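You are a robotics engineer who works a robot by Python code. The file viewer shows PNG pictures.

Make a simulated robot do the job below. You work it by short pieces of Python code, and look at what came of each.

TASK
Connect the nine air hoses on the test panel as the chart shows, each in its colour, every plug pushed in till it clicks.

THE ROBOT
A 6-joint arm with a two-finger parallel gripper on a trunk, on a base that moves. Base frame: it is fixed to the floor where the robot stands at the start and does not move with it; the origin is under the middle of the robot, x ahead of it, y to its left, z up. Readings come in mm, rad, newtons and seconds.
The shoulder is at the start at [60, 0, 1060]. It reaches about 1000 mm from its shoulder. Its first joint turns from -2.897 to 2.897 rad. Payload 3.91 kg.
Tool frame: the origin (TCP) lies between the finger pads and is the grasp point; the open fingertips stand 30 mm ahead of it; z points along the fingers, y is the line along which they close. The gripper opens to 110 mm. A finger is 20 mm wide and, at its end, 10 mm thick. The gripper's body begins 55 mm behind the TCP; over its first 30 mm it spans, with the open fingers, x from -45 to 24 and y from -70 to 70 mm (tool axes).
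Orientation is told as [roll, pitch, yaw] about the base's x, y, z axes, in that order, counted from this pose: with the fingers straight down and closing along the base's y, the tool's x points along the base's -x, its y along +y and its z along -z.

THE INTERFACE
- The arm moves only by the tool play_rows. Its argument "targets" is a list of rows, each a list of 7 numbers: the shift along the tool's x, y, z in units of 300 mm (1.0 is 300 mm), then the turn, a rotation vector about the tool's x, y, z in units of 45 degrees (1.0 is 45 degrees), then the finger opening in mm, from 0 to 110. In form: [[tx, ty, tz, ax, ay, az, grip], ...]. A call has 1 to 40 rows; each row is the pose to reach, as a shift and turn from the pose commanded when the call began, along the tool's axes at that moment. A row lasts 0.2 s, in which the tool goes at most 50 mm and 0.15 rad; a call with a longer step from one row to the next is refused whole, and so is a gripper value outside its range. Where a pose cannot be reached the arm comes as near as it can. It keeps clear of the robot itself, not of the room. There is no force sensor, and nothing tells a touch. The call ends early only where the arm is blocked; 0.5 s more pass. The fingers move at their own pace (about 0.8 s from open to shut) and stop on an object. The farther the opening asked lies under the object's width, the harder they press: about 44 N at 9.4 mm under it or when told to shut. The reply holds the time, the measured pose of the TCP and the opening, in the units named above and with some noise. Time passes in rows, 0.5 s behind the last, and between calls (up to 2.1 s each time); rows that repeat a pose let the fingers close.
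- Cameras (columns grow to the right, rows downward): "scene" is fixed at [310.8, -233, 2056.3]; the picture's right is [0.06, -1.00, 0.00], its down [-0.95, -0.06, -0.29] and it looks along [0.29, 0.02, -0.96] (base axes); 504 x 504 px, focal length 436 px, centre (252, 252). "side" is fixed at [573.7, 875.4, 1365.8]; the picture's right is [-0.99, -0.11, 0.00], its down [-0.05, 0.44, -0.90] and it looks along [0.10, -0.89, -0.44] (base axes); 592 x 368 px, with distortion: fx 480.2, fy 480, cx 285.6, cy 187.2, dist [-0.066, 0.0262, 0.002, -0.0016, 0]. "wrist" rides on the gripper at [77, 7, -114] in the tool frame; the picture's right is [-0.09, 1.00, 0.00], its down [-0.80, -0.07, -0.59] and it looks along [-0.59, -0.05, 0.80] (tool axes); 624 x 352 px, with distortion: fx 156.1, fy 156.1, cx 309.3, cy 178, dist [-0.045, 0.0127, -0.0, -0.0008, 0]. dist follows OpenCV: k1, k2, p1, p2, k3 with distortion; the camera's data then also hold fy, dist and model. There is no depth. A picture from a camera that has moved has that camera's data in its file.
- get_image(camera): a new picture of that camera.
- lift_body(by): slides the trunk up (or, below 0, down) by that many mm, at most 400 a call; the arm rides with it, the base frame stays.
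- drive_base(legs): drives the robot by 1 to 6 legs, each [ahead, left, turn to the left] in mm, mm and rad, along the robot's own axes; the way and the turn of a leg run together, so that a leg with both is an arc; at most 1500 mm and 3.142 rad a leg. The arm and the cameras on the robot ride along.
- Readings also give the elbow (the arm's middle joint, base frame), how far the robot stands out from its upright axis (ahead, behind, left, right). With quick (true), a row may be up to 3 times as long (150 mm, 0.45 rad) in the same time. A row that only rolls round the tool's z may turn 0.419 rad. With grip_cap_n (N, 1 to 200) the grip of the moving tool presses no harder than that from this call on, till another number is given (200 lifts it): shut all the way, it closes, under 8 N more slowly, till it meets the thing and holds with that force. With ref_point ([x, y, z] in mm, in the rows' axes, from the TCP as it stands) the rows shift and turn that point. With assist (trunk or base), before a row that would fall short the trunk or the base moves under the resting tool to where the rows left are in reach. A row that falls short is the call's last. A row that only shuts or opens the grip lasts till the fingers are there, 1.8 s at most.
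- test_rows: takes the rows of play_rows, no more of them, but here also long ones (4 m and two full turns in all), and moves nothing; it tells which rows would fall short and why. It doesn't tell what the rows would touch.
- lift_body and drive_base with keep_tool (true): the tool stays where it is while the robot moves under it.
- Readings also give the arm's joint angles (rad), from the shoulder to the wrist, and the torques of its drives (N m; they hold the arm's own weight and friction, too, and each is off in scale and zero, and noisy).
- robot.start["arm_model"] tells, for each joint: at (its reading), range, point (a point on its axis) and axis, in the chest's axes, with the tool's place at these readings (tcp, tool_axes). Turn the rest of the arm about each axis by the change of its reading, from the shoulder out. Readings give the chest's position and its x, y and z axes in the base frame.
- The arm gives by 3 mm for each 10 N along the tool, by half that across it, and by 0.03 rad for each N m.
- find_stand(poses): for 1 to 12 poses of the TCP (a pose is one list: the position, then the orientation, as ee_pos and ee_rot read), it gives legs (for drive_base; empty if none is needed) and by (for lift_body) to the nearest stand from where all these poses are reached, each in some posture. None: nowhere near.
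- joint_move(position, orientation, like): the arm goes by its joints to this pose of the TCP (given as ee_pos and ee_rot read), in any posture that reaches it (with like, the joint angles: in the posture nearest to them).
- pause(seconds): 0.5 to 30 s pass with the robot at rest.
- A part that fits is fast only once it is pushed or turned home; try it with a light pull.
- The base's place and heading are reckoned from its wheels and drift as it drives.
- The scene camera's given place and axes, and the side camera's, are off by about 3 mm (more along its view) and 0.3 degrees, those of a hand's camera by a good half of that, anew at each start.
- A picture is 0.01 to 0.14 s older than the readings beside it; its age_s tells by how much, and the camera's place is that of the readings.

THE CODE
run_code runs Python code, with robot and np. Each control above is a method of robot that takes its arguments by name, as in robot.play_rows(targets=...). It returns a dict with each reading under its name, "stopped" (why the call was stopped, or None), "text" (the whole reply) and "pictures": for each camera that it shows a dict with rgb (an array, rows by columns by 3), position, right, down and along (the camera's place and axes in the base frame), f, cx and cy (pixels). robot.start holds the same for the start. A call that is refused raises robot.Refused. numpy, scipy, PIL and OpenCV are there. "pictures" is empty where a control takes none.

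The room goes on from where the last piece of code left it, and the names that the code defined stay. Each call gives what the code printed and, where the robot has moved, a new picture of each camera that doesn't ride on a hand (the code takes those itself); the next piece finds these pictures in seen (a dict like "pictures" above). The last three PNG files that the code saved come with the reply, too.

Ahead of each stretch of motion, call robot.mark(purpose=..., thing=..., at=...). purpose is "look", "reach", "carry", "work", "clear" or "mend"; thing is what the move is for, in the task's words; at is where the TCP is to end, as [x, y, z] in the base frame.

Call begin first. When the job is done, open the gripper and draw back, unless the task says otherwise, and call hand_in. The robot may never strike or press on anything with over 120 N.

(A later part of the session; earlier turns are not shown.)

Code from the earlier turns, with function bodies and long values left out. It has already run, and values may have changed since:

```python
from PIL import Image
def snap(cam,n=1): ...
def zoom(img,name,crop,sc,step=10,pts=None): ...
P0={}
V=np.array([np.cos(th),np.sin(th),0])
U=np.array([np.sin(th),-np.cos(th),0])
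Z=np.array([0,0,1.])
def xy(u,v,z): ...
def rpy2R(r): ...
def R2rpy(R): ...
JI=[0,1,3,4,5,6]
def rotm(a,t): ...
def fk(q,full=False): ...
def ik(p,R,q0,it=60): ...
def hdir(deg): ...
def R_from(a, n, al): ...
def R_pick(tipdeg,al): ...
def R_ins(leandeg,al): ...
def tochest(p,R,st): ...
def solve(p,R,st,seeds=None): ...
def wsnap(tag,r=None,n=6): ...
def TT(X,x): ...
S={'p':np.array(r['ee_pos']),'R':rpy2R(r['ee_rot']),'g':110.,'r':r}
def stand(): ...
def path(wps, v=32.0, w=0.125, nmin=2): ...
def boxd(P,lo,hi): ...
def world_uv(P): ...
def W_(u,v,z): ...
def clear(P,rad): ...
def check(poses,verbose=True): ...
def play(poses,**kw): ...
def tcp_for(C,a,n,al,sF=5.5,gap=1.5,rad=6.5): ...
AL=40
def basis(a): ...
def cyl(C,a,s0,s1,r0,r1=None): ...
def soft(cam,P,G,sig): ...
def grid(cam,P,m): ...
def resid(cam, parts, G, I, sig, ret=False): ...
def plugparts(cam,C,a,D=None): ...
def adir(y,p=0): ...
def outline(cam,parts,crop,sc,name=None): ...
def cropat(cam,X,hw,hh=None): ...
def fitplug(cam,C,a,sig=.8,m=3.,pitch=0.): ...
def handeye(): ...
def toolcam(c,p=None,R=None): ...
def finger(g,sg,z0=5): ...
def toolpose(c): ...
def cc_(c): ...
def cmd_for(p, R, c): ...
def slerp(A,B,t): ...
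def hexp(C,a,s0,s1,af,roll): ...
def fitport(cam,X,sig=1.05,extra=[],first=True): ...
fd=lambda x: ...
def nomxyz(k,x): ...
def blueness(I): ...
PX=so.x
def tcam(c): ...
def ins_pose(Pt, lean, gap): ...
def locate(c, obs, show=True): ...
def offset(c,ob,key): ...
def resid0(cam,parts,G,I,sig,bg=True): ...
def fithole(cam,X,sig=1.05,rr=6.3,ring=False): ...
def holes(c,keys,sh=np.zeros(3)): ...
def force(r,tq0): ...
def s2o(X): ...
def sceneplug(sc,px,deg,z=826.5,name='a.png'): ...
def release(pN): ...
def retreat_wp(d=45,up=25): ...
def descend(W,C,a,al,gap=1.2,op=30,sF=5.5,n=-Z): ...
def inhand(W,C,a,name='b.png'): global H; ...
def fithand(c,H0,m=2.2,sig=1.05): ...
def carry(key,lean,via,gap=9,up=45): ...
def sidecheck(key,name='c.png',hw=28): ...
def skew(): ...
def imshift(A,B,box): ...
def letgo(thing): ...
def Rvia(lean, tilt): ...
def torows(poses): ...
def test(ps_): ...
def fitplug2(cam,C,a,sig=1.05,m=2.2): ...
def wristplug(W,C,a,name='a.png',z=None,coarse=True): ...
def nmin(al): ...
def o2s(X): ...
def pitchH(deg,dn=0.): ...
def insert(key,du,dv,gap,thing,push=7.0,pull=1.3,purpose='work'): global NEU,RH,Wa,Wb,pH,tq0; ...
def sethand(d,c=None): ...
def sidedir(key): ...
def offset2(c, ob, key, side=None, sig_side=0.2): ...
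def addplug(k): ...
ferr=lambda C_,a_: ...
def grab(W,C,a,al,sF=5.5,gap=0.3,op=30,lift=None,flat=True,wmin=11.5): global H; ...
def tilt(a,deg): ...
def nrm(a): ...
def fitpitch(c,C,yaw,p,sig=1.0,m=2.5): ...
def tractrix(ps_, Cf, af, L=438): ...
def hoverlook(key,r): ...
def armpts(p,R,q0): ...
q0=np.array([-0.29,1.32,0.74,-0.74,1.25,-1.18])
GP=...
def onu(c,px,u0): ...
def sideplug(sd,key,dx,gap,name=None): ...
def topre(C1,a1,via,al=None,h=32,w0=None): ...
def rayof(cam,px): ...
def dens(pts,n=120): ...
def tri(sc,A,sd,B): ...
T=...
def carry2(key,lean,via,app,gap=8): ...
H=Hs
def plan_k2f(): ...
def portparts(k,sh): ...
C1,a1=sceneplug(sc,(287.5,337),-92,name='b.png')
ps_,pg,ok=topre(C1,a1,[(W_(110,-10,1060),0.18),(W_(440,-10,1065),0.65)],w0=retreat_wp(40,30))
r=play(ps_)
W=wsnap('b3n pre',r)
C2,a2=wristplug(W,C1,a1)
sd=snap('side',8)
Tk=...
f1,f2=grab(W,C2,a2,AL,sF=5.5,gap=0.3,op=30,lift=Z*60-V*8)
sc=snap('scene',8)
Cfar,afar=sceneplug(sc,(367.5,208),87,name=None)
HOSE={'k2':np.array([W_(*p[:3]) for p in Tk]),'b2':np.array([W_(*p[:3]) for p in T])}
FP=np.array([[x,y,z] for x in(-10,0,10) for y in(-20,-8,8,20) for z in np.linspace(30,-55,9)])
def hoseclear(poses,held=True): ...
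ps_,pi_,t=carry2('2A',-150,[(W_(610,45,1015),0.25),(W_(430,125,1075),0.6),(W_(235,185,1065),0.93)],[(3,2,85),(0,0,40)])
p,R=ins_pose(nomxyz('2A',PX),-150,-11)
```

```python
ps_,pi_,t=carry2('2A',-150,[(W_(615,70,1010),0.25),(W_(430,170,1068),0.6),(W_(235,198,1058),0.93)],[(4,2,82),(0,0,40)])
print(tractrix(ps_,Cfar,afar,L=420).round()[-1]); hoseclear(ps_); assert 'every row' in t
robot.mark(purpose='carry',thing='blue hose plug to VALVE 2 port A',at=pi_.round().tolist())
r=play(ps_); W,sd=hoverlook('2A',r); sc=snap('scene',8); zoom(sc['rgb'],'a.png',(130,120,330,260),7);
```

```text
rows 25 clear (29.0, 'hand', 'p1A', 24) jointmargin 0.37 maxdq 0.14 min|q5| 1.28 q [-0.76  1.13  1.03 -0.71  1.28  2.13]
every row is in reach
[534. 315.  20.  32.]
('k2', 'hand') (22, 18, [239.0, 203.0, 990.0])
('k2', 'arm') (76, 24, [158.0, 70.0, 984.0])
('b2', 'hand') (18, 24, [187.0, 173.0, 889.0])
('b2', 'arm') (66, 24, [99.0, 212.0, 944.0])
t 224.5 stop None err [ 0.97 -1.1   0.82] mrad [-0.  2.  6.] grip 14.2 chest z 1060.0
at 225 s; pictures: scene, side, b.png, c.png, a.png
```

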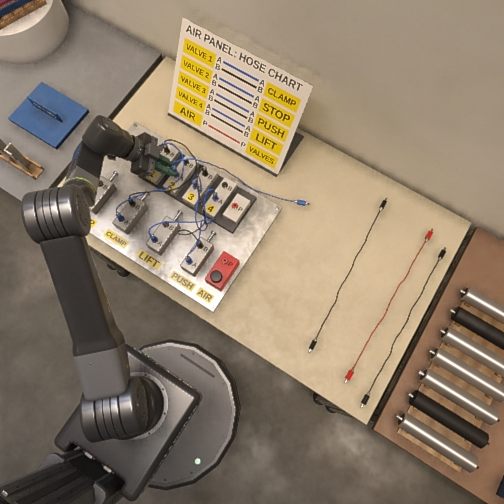

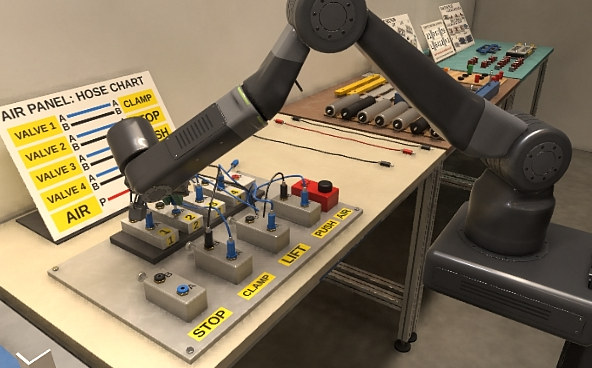

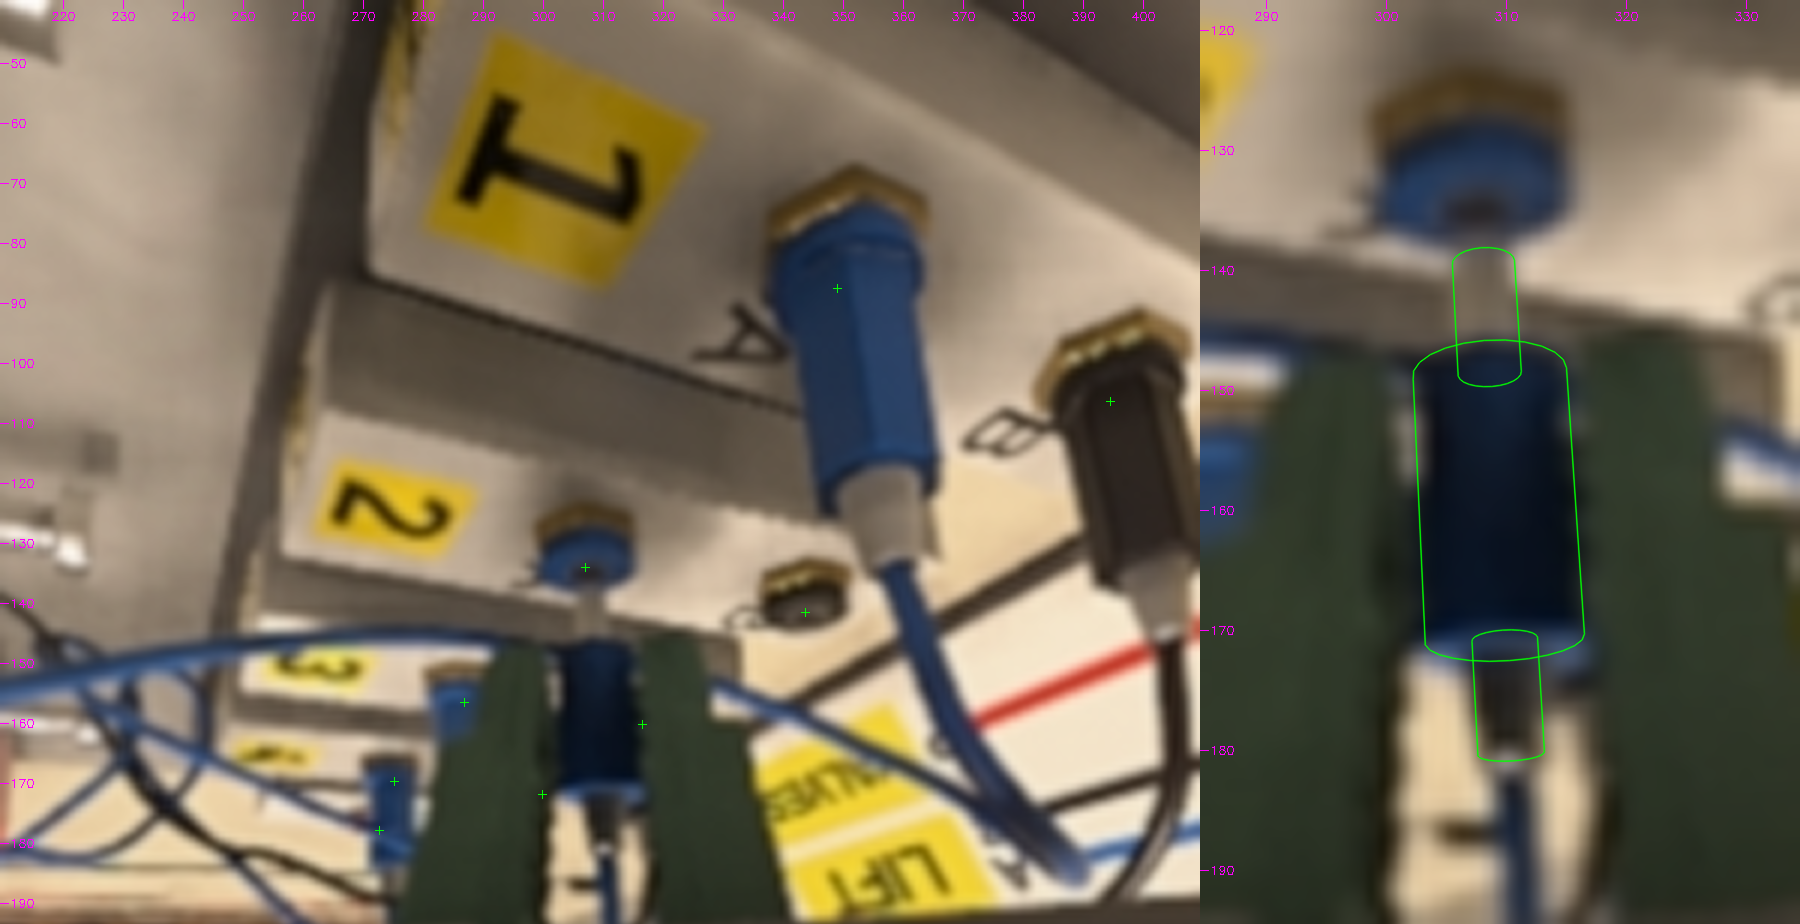

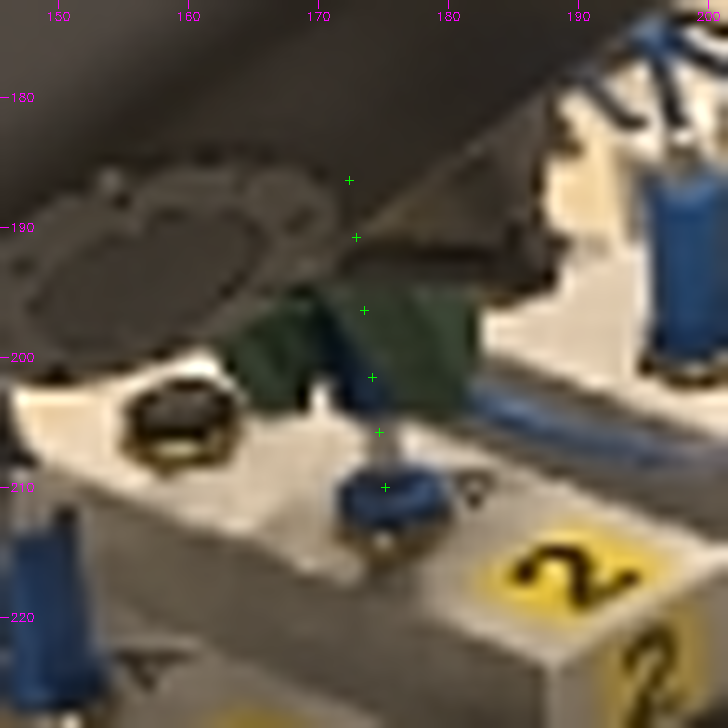

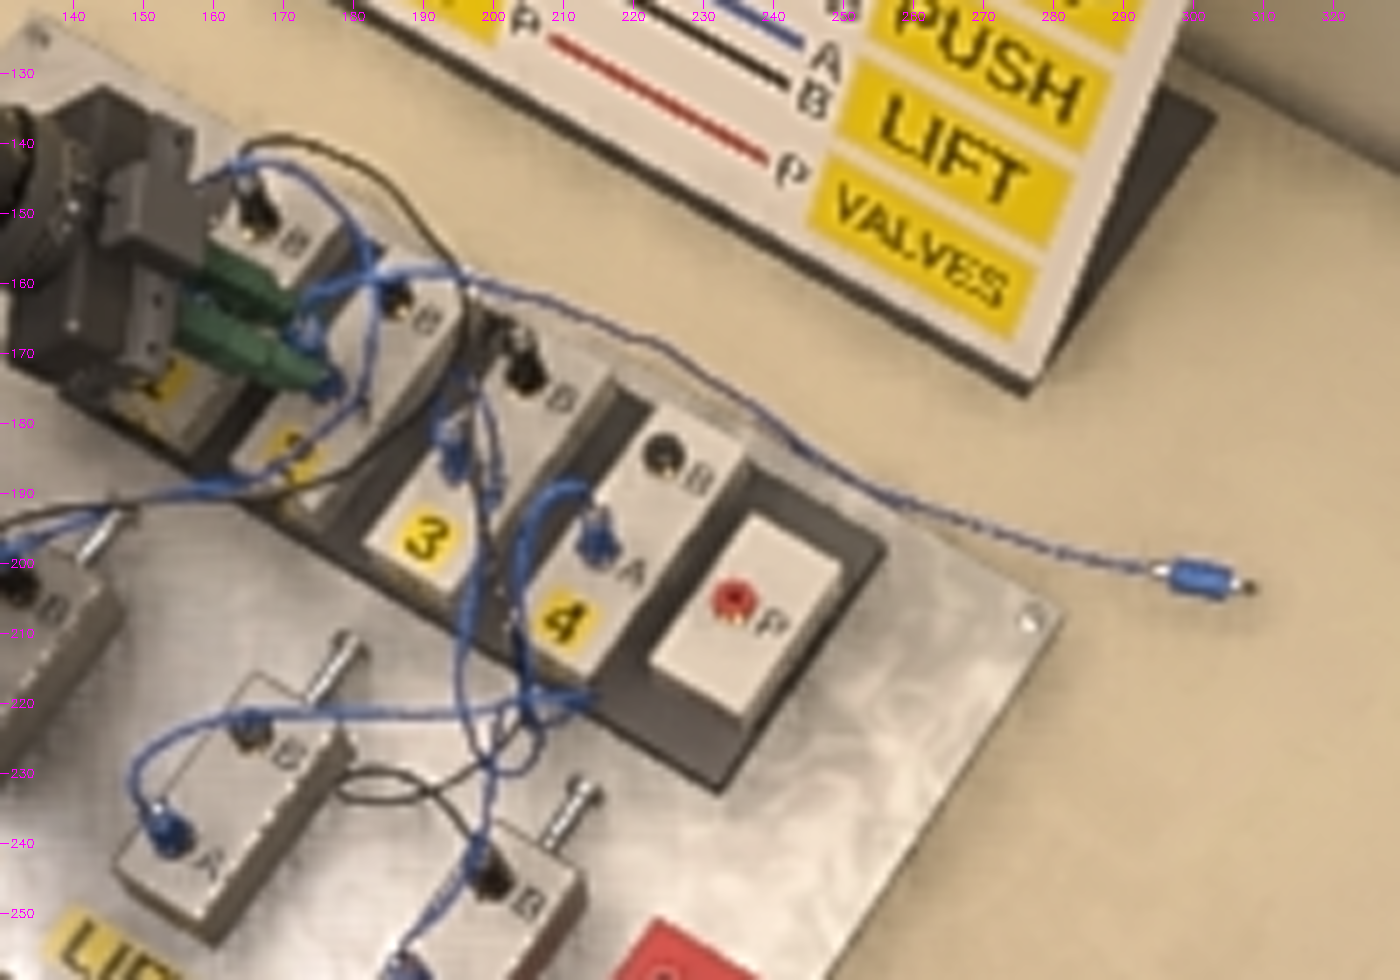

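```python
ob={'2A':((307.4,135.1),.3),'2B':((343.7,141.7),.4),'1A':((350.3,86.8),.9)}
d=offset2(W,ob,'2A'); d=offset2(W,ob,'2A',side=0.35,sig_side=.3)
sd=snap('side',16); X=P0['2A']
Image.fromarray(np.hstack([zoom(sd['rgb'],None,cropat(sd,X+Z*22,11,20),22),sideplug(sd,'2A',0.25,6),sideplug(sd,'2A',.6,6)])).save('a.png')
```

```text
x [ 0.24  0.58  1.21 -0.37 -1.43 -0.25  0.  ] res [-0.3 -1.2  0.9  1.  -0.7  1.5] 0.0
port - tip: u 0.12 v -0.62 z -5.53  side px 0.24
x [ 0.22  0.5   1.16 -0.35 -1.42 -0.24 -0.11] res [-0.4 -1.2  0.8  1.  -0.8  1.5] -0.2
port - tip: u 0.28 v -0.55 z -5.62  side px 0.28
at 225 s; pictures: a.png
```

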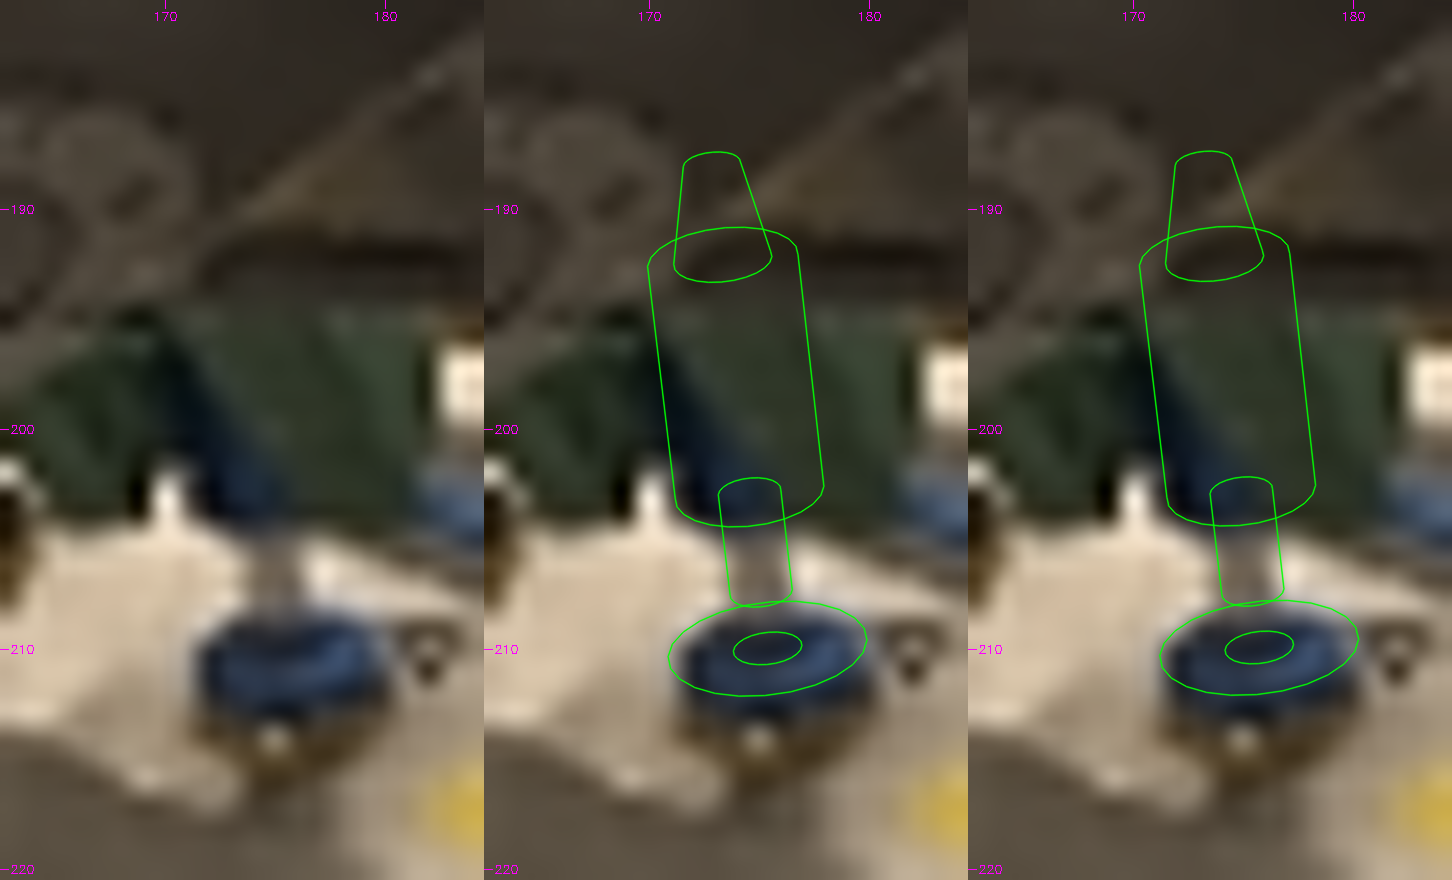

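```python
ok=insert('2A',0.2,-0.55,5.4,'blue hose plug in VALVE 2 port A',push=7.5,pull=2.6); print(ok)
sc=snap('scene',8); C1,a1=sceneplug(sc,(301,202.5),20,name='b.png'); print(world_uv(C1)); d0=np.degrees(np.arctan2(a1@V,a1@U))
for al in(40,44,48):
    pg,Rg=tcp_for(C1,a1,-Z,al,gap=0.3,sF=5); q,A=armpts(pg,Rg,q0)
    print(al,'hand %.1f %s'%clear(GP@Rg.T+pg,0),'arm %.1f %s'%clear(A,55))
```

```text
t 225.6 stop None err [ 0.85 -1.39  0.82] mrad [-6. -1.  6.] grip 14.2 chest z 1060.0
entering 6.9 N give 0.0
t 226.6 stop None err [-0.65 -2.09  7.02] mrad [-16.  -3.   5.] grip 14.2 chest z 1060.4
push 25.2 N give 6.2 [-1.83, -23.34, -0.08, -3.93, 1.88, -1.26, 0.04]
t 227.2 stop None err [-0.45 -2.49 -1.84] mrad [-3.  2.  6.] grip 14.2 chest z 1059.8
pull -1.7 N give -2.7 [-0.7, -40.92, -0.09, -8.84, -1.03, 0.29, -0.05] port shift px (0.12, 0.12, 0.99)
True
scene plug uv [529.28 343.79 826.5 ] dir 22.3 e 11.5
[[527.5  347.27 824.5 ]]
40 hand 19.3 plate arm -19.4 p4A
44 hand 25.2 chart arm -7.6 p4A
48 hand 28.0 chart arm 6.4 p4A
at 227 s; pictures: scene, side, a.png, c.png, b.png
```

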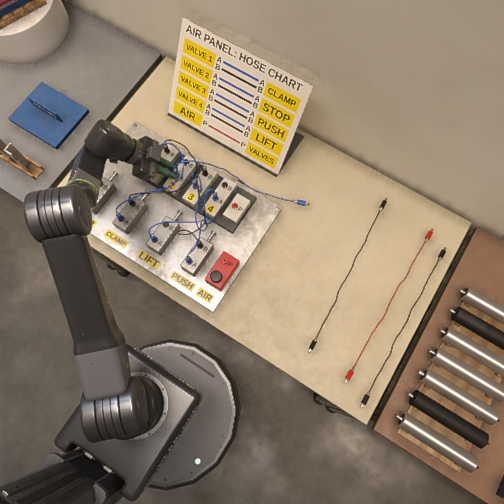

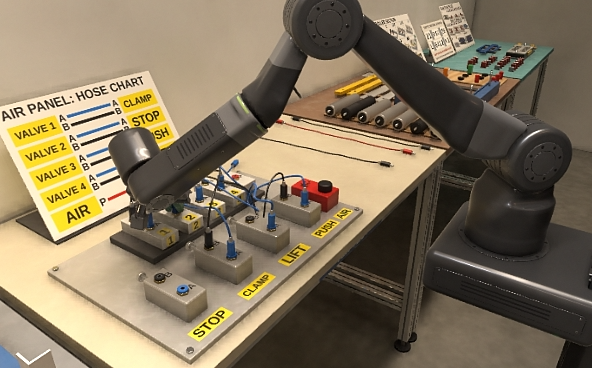

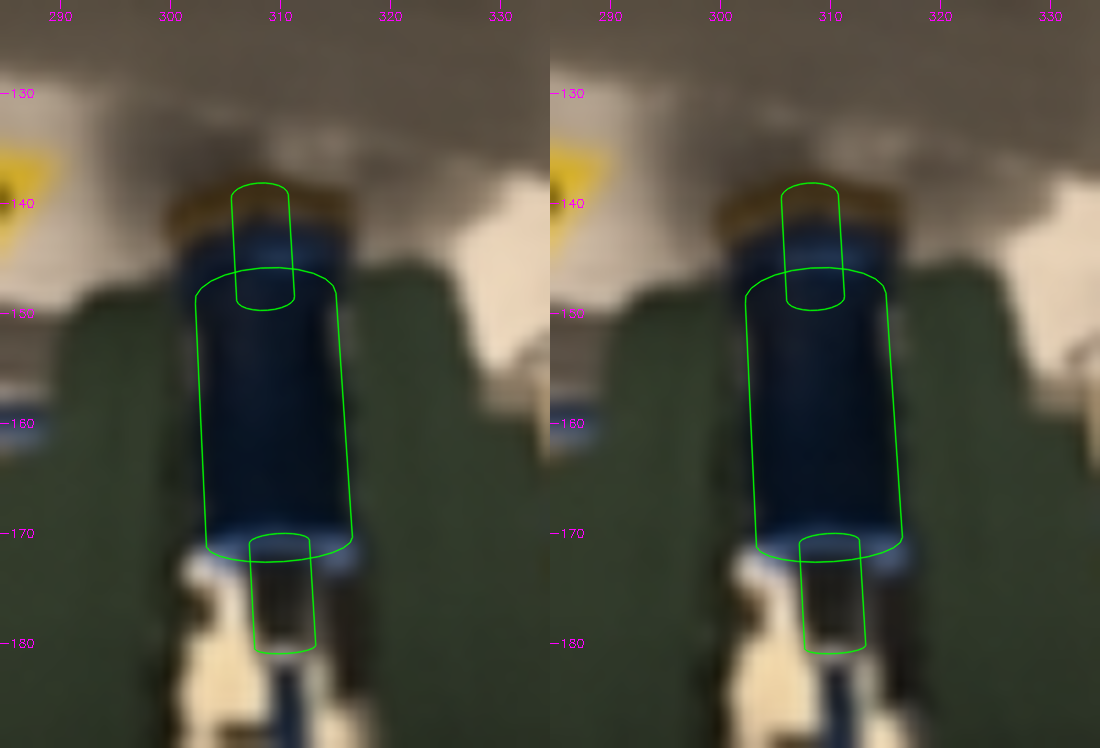

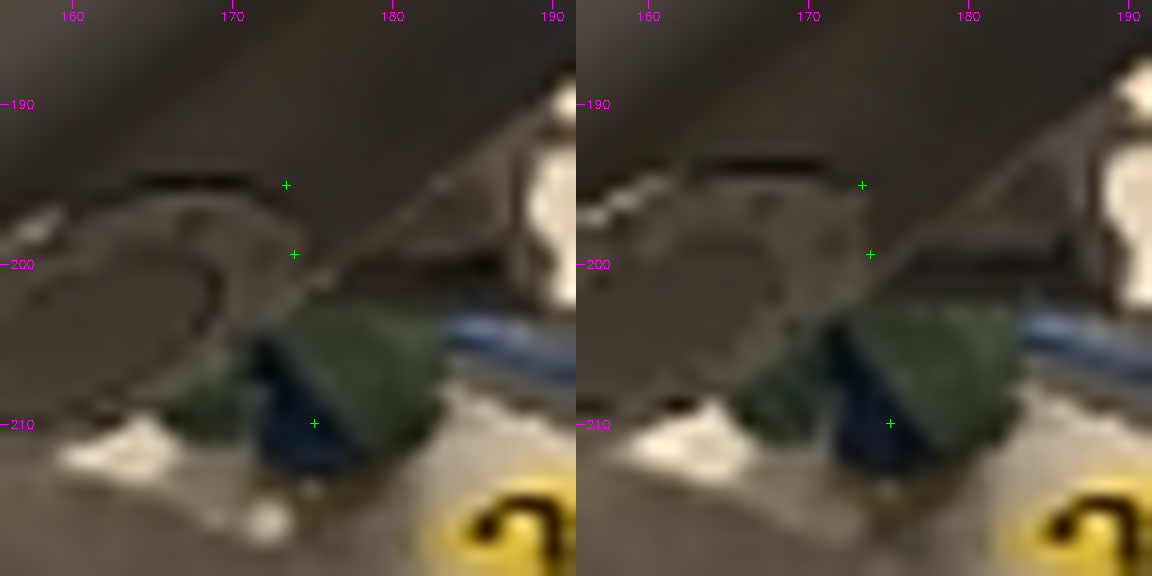

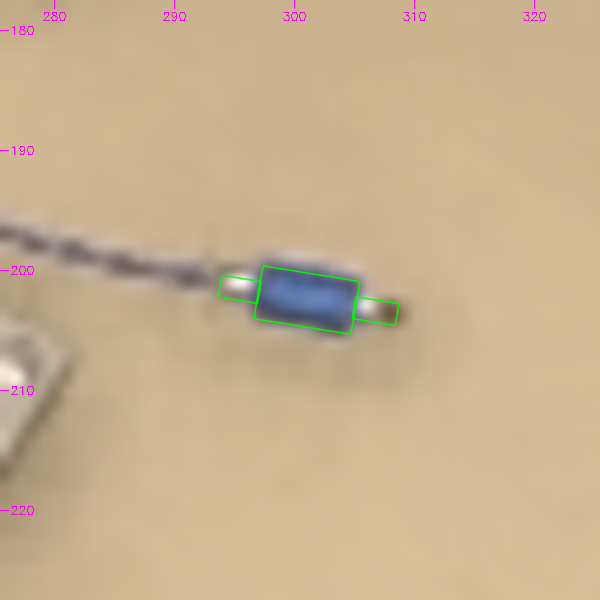

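```python
addplug('2A'); AL2=50
pg,Rg=tcp_for(C1,a1,-Z,AL2,gap=0.3,sF=4.5); pre=pg+Z*36-a1*8
letgo('blue hose plug in VALVE 2 port A')
w0=retreat_wp(30,40); print(world_uv(w0[0]))
wp=[w0,(W_(160,200,1070),Rvia(-128,-28),32.),(W_(345,250,1085),Rvia(-48,5),30.),(pre+Z*60-a1*15,Rvia(d0-6,34),30.),(pre,Rg,30.)]
ps_=path(wp); check(ps_); hoseclear(ps_,False); assert test(ps_)
robot.mark(purpose='reach',thing='second plug of the blue hose from VALVE 2 A',at=pg.round().tolist())
r=play(ps_); W=wsnap('b3f pre',r); C2,a2=wristplug(W,C1,a1)
sd=snap('side',8); zoom(sd['rgb'],'c.png',(110,120,290,260),8); sc=snap('scene',8); zoom(sc['rgb'],'b.png',(110,120,260,250),8);
```

```text
t 228.0 stop None err [-1.35 -0.69 -0.14] mrad [-1.  1.  1.] grip 32.2 chest z 1060.2
[[136.43 181.32 972.43]]
rows 31 clear (30.8, 'hand', 'p1A', 0) jointmargin 0.41 maxdq 0.18 min|q5| 0.98 q [-0.17  1.22  0.98 -0.86  0.98 -1.27]
('k2', 'hand') (36, 0, [185.0, 91.0, 993.0])
('k2', 'arm') (72, 30, [236.0, 212.0, 989.0])
('b2', 'hand') (21, 0, [186.0, 169.0, 891.0])
('b2', 'arm') (70, 0, [99.0, 212.0, 944.0])
every row is in reach
t 234.6 stop None err [ 0.18 -0.96  0.39] mrad [ 3.  3. -1.] grip 30.0 chest z 1061.2
wrist plug [529.04 348.63 824.4 ] moved [ 0.45 -2.    0.  ] dir 21.9 (was 22.5) e 13.7
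cam-cmd [ 0.18 -3.06  1.85] ee-cmd [ 0.18 -0.96  0.39]
at 235 s; pictures: scene, side, a.png, c.png, b.png
```

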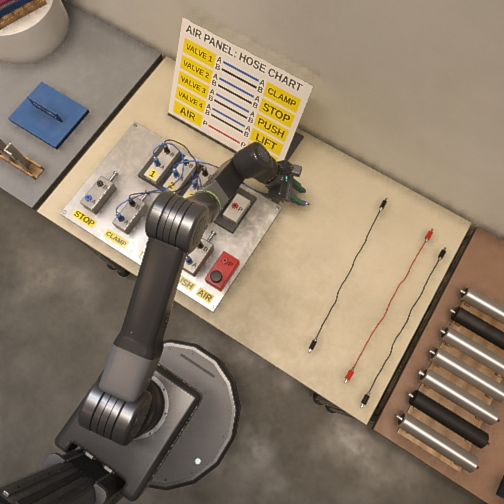

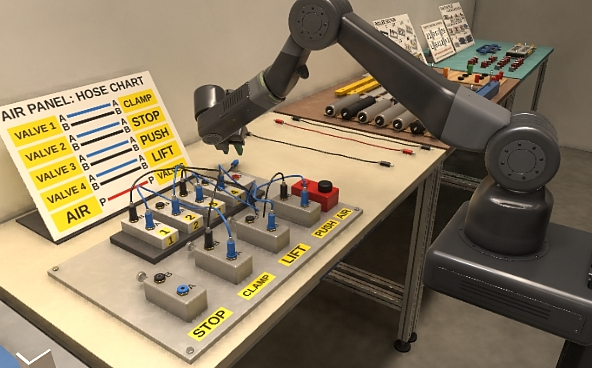

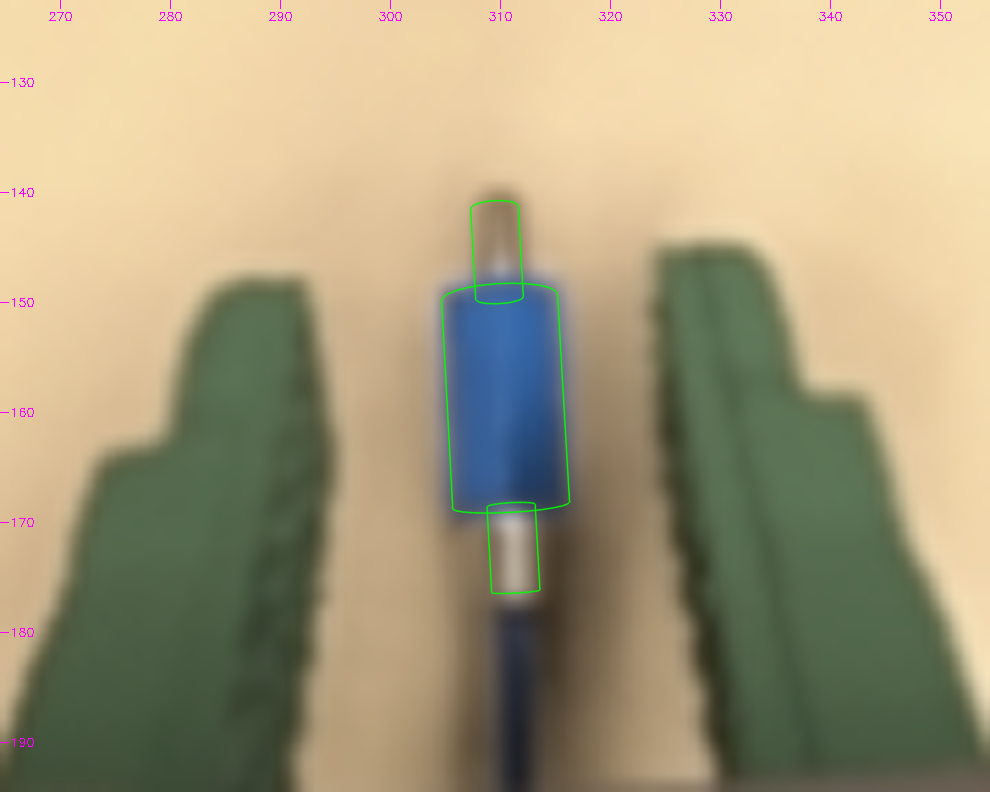

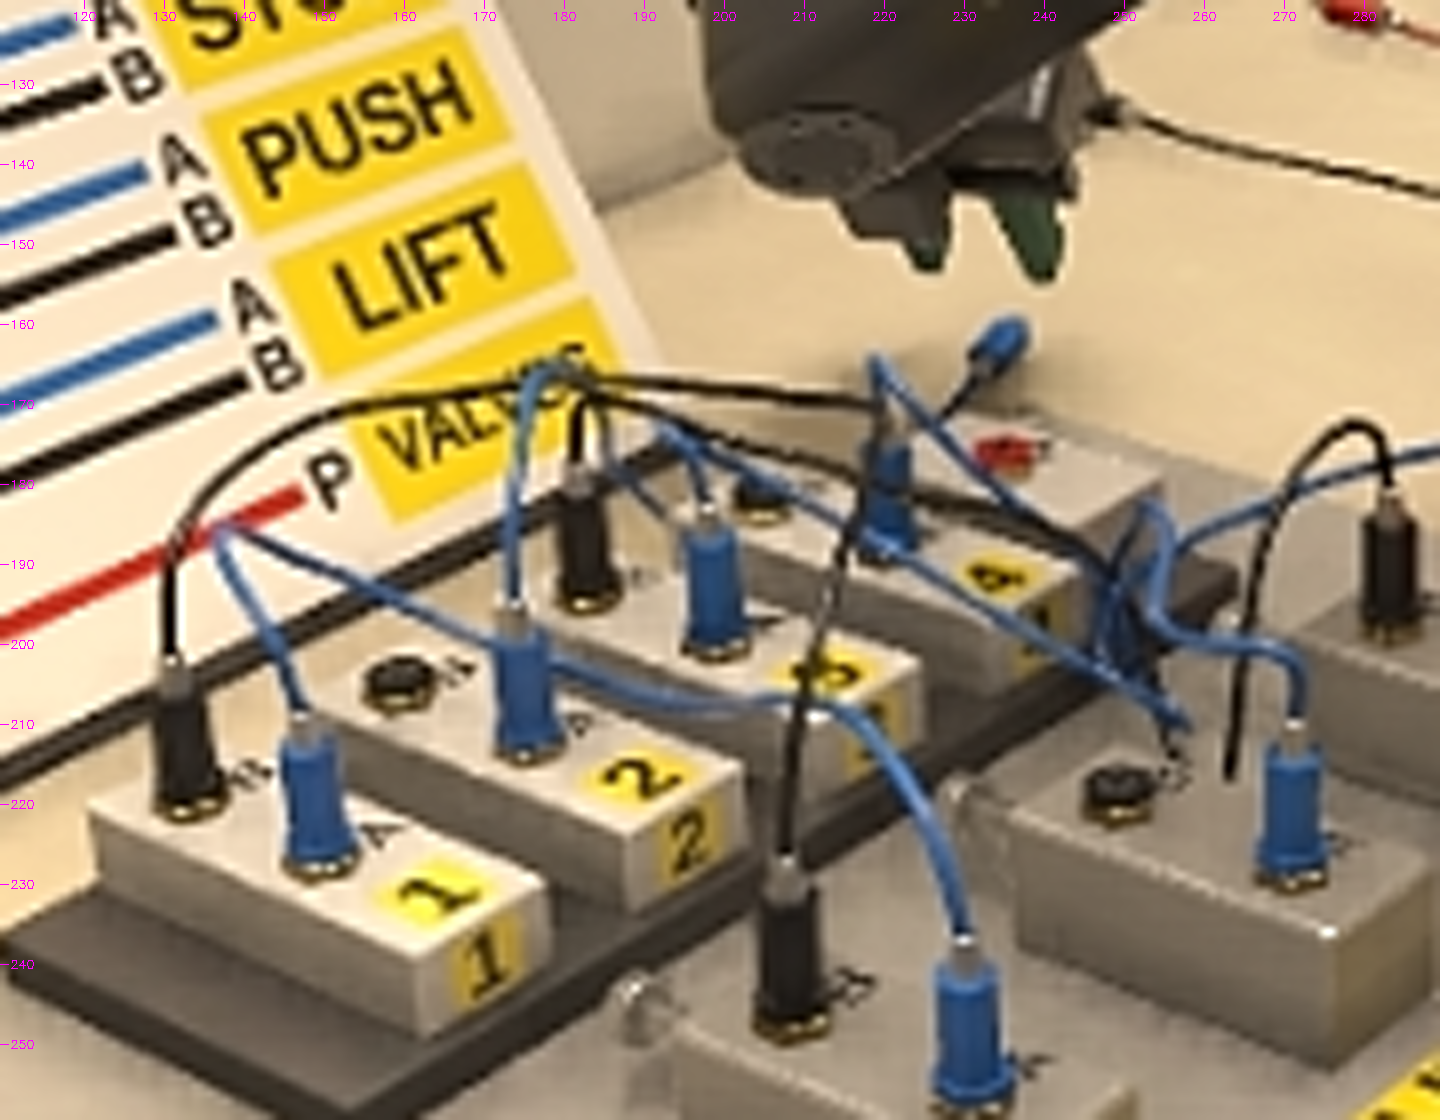

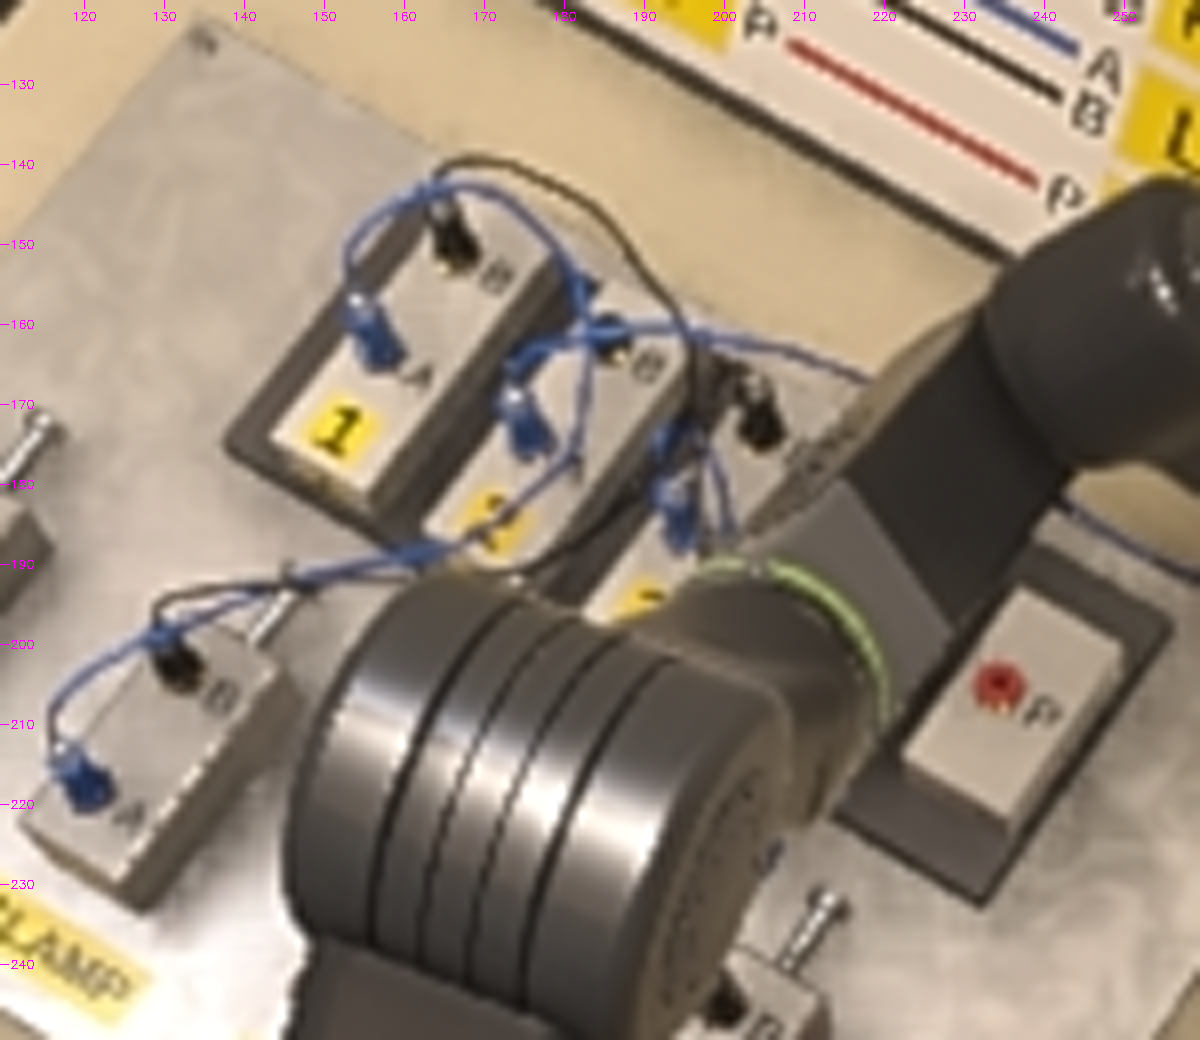

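```python
f1,f2=grab(W,C2,a2,AL2,sF=4.4,gap=0.3,op=30,lift=Z*75-a2*15)
H0={k:v.copy() for k,v in H.items()}; sethand((f1+f2)/2); print(world_uv(S['p']))
H['C']=H['C']-H['a']*0.7
top=W_(171,202,945)
for lean in(-20,-30):
    ps_,pi_,t=carry2('SA',lean,[(W_(480,315,1075),0.14),(W_(385,245,1205),0.4),(W_(190,130,1235),0.72),(W_(45,15,1070),0.95)],[(0,0,45)])
    print([int(np.linalg.norm(p+R@(H['C']-H['a']*22)-top)) for p,R,g in ps_])
    p,R=ins_pose(nomxyz('SA',PX),lean,-11); print(clear(GP@R.T+p,0)); hoseclear(ps_+[(p,R,0)])
```

```text
rows 3 clear (12.4, 'arm', 'p4A', 2) jointmargin 0.77 maxdq 0.03 min|q5| 0.94 q [-0.16  1.29  0.96 -0.89  0.94 -1.22]
t 235.5 stop None err [ 0.5  -0.95  0.87] mrad [-3.  4.  3.] grip 30.0 chest z 1061.3
t 236.5 stop None err [ 0.    0.15 -0.73] mrad [-5.  3.  4.] grip 14.0 chest z 1061.2
n raw 21.8 min 22.1 s 14.9 [0.07, -38.39, -0.01, -7.07, -0.37, 0.19, -0.1]
t 237.9 stop None err [ 0.18 -0.74 -2.03] mrad [-3.  4.  3.] grip 14.0 chest z 1061.2
tip fit closed (array([0.24, 0.48]), np.float64(5.577277534985126)) lifted (array([0.31, 0.44]), np.float64(5.604115930897724))
tip y 0.08 rear y -0.33 skew 0.5 deg {'a': array([0.76, 0.01, 0.65]), 'C': array([-2.61, -0.11, 26.79])}
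[[498.66 335.97 921.83]]
rows 32 clear (24.7, 'hand', 'pCB', 31) jointmargin 0.49 maxdq 0.28 min|q5| 0.33 q [-0.73  0.8   1.58  1.68  0.36 -2.03]
every row is in reach
[346, 342, 338, 336, 335, 335, 333, 330, 328, 324, 317, 307, 298, 292, 288, 287, 289, 294, 296, 293, 288, 281, 276, 271, 268, 266, 266, 268, 269, 266, 265, 266]
(np.float64(14.1367943336832), 'pCA')
('k2', 'hand') (30, 32, [124.0, 57.0, 931.0])
('k2', 'arm') (62, 32, [136.0, 58.0, 960.0])
('b2', 'hand') (4, 32, [119.0, 17.0, 946.0])
('b2', 'arm') (30, 32, [119.0, 14.0, 944.0])
rows 32 clear (22.3, 'hand', 'pCA', 31) jointmargin 0.53 maxdq 0.58 min|q5| 0.14 q [-0.74  0.79  1.63  2.07  0.26 -2.29]
every row is in reach
[346, 342, 338, 336, 335, 335, 333, 330, 328, 324, 317, 307, 298, 292, 288, 287, 289, 293, 296, 292, 286, 279, 273, 268, 264, 263, 264, 266, 268, 266, 265, 266]
(np.float64(8.774403624026041), 'pCA')
('k2', 'hand') (43, 32, [121.0, 57.0, 920.0])
('k2', 'arm') (83, 32, [136.0, 58.0, 960.0])
('b2', 'hand') (3, 32, [118.0, 10.0, 936.0])
('b2', 'arm') (46, 32, [119.0, 14.0, 944.0])
at 238 s; pictures: scene, side, a.png
```

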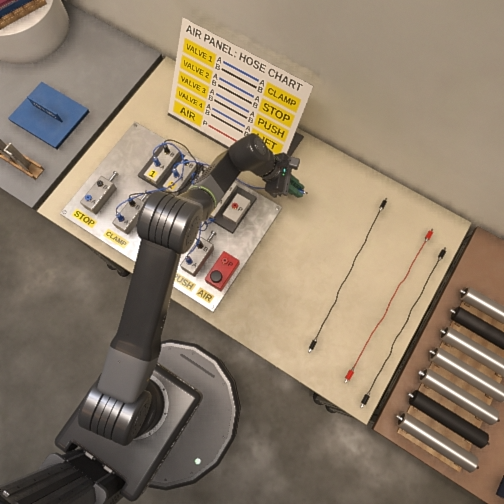

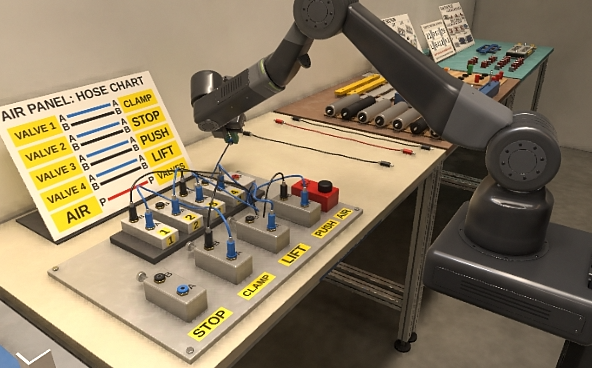

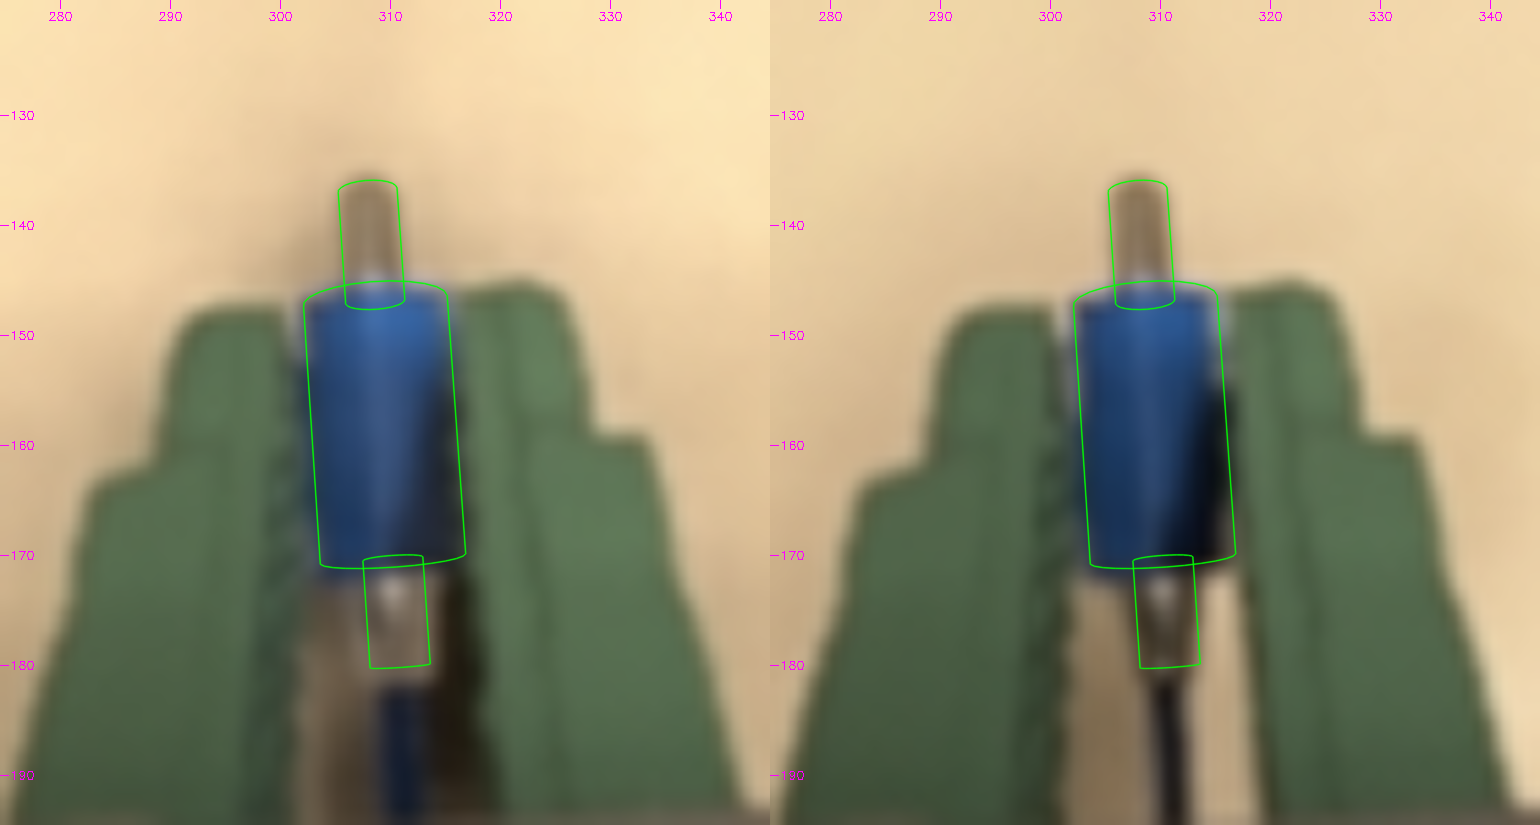

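```python
ps_,pi_,t=carry2('SA',-18,[(W_(485,315,1070),0.14),(W_(390,245,1200),0.4),(W_(190,130,1215),0.72),(W_(40,12,1060),0.95)],[(0,0,45)])
ch_=[int(np.linalg.norm(p+R@(H['C']-H['a']*22)-top)) for p,R,g in ps_]; assert 'every row' in t and max(ch_)<370
robot.mark(purpose='carry',thing='blue hose plug to STOP port A',at=pi_.round().tolist())
r=play(ps_); W,sd=hoverlook('SA',r); zoom(sd['rgb'],'a.png',(100,110,320,310),5);
```

```text
rows 32 clear (24.6, 'hand', 'pCB', 31) jointmargin 0.50 maxdq 0.25 min|q5| 0.37 q [-0.72  0.8   1.57  1.63  0.39 -2.01]
every row is in reach
t 244.7 stop None err [-0.07 -0.26  0.1 ] mrad [ 2.  3. -1.] grip 14.0 chest z 1059.2
at 245 s; pictures: scene, side, b.png, c.png, a.png
```

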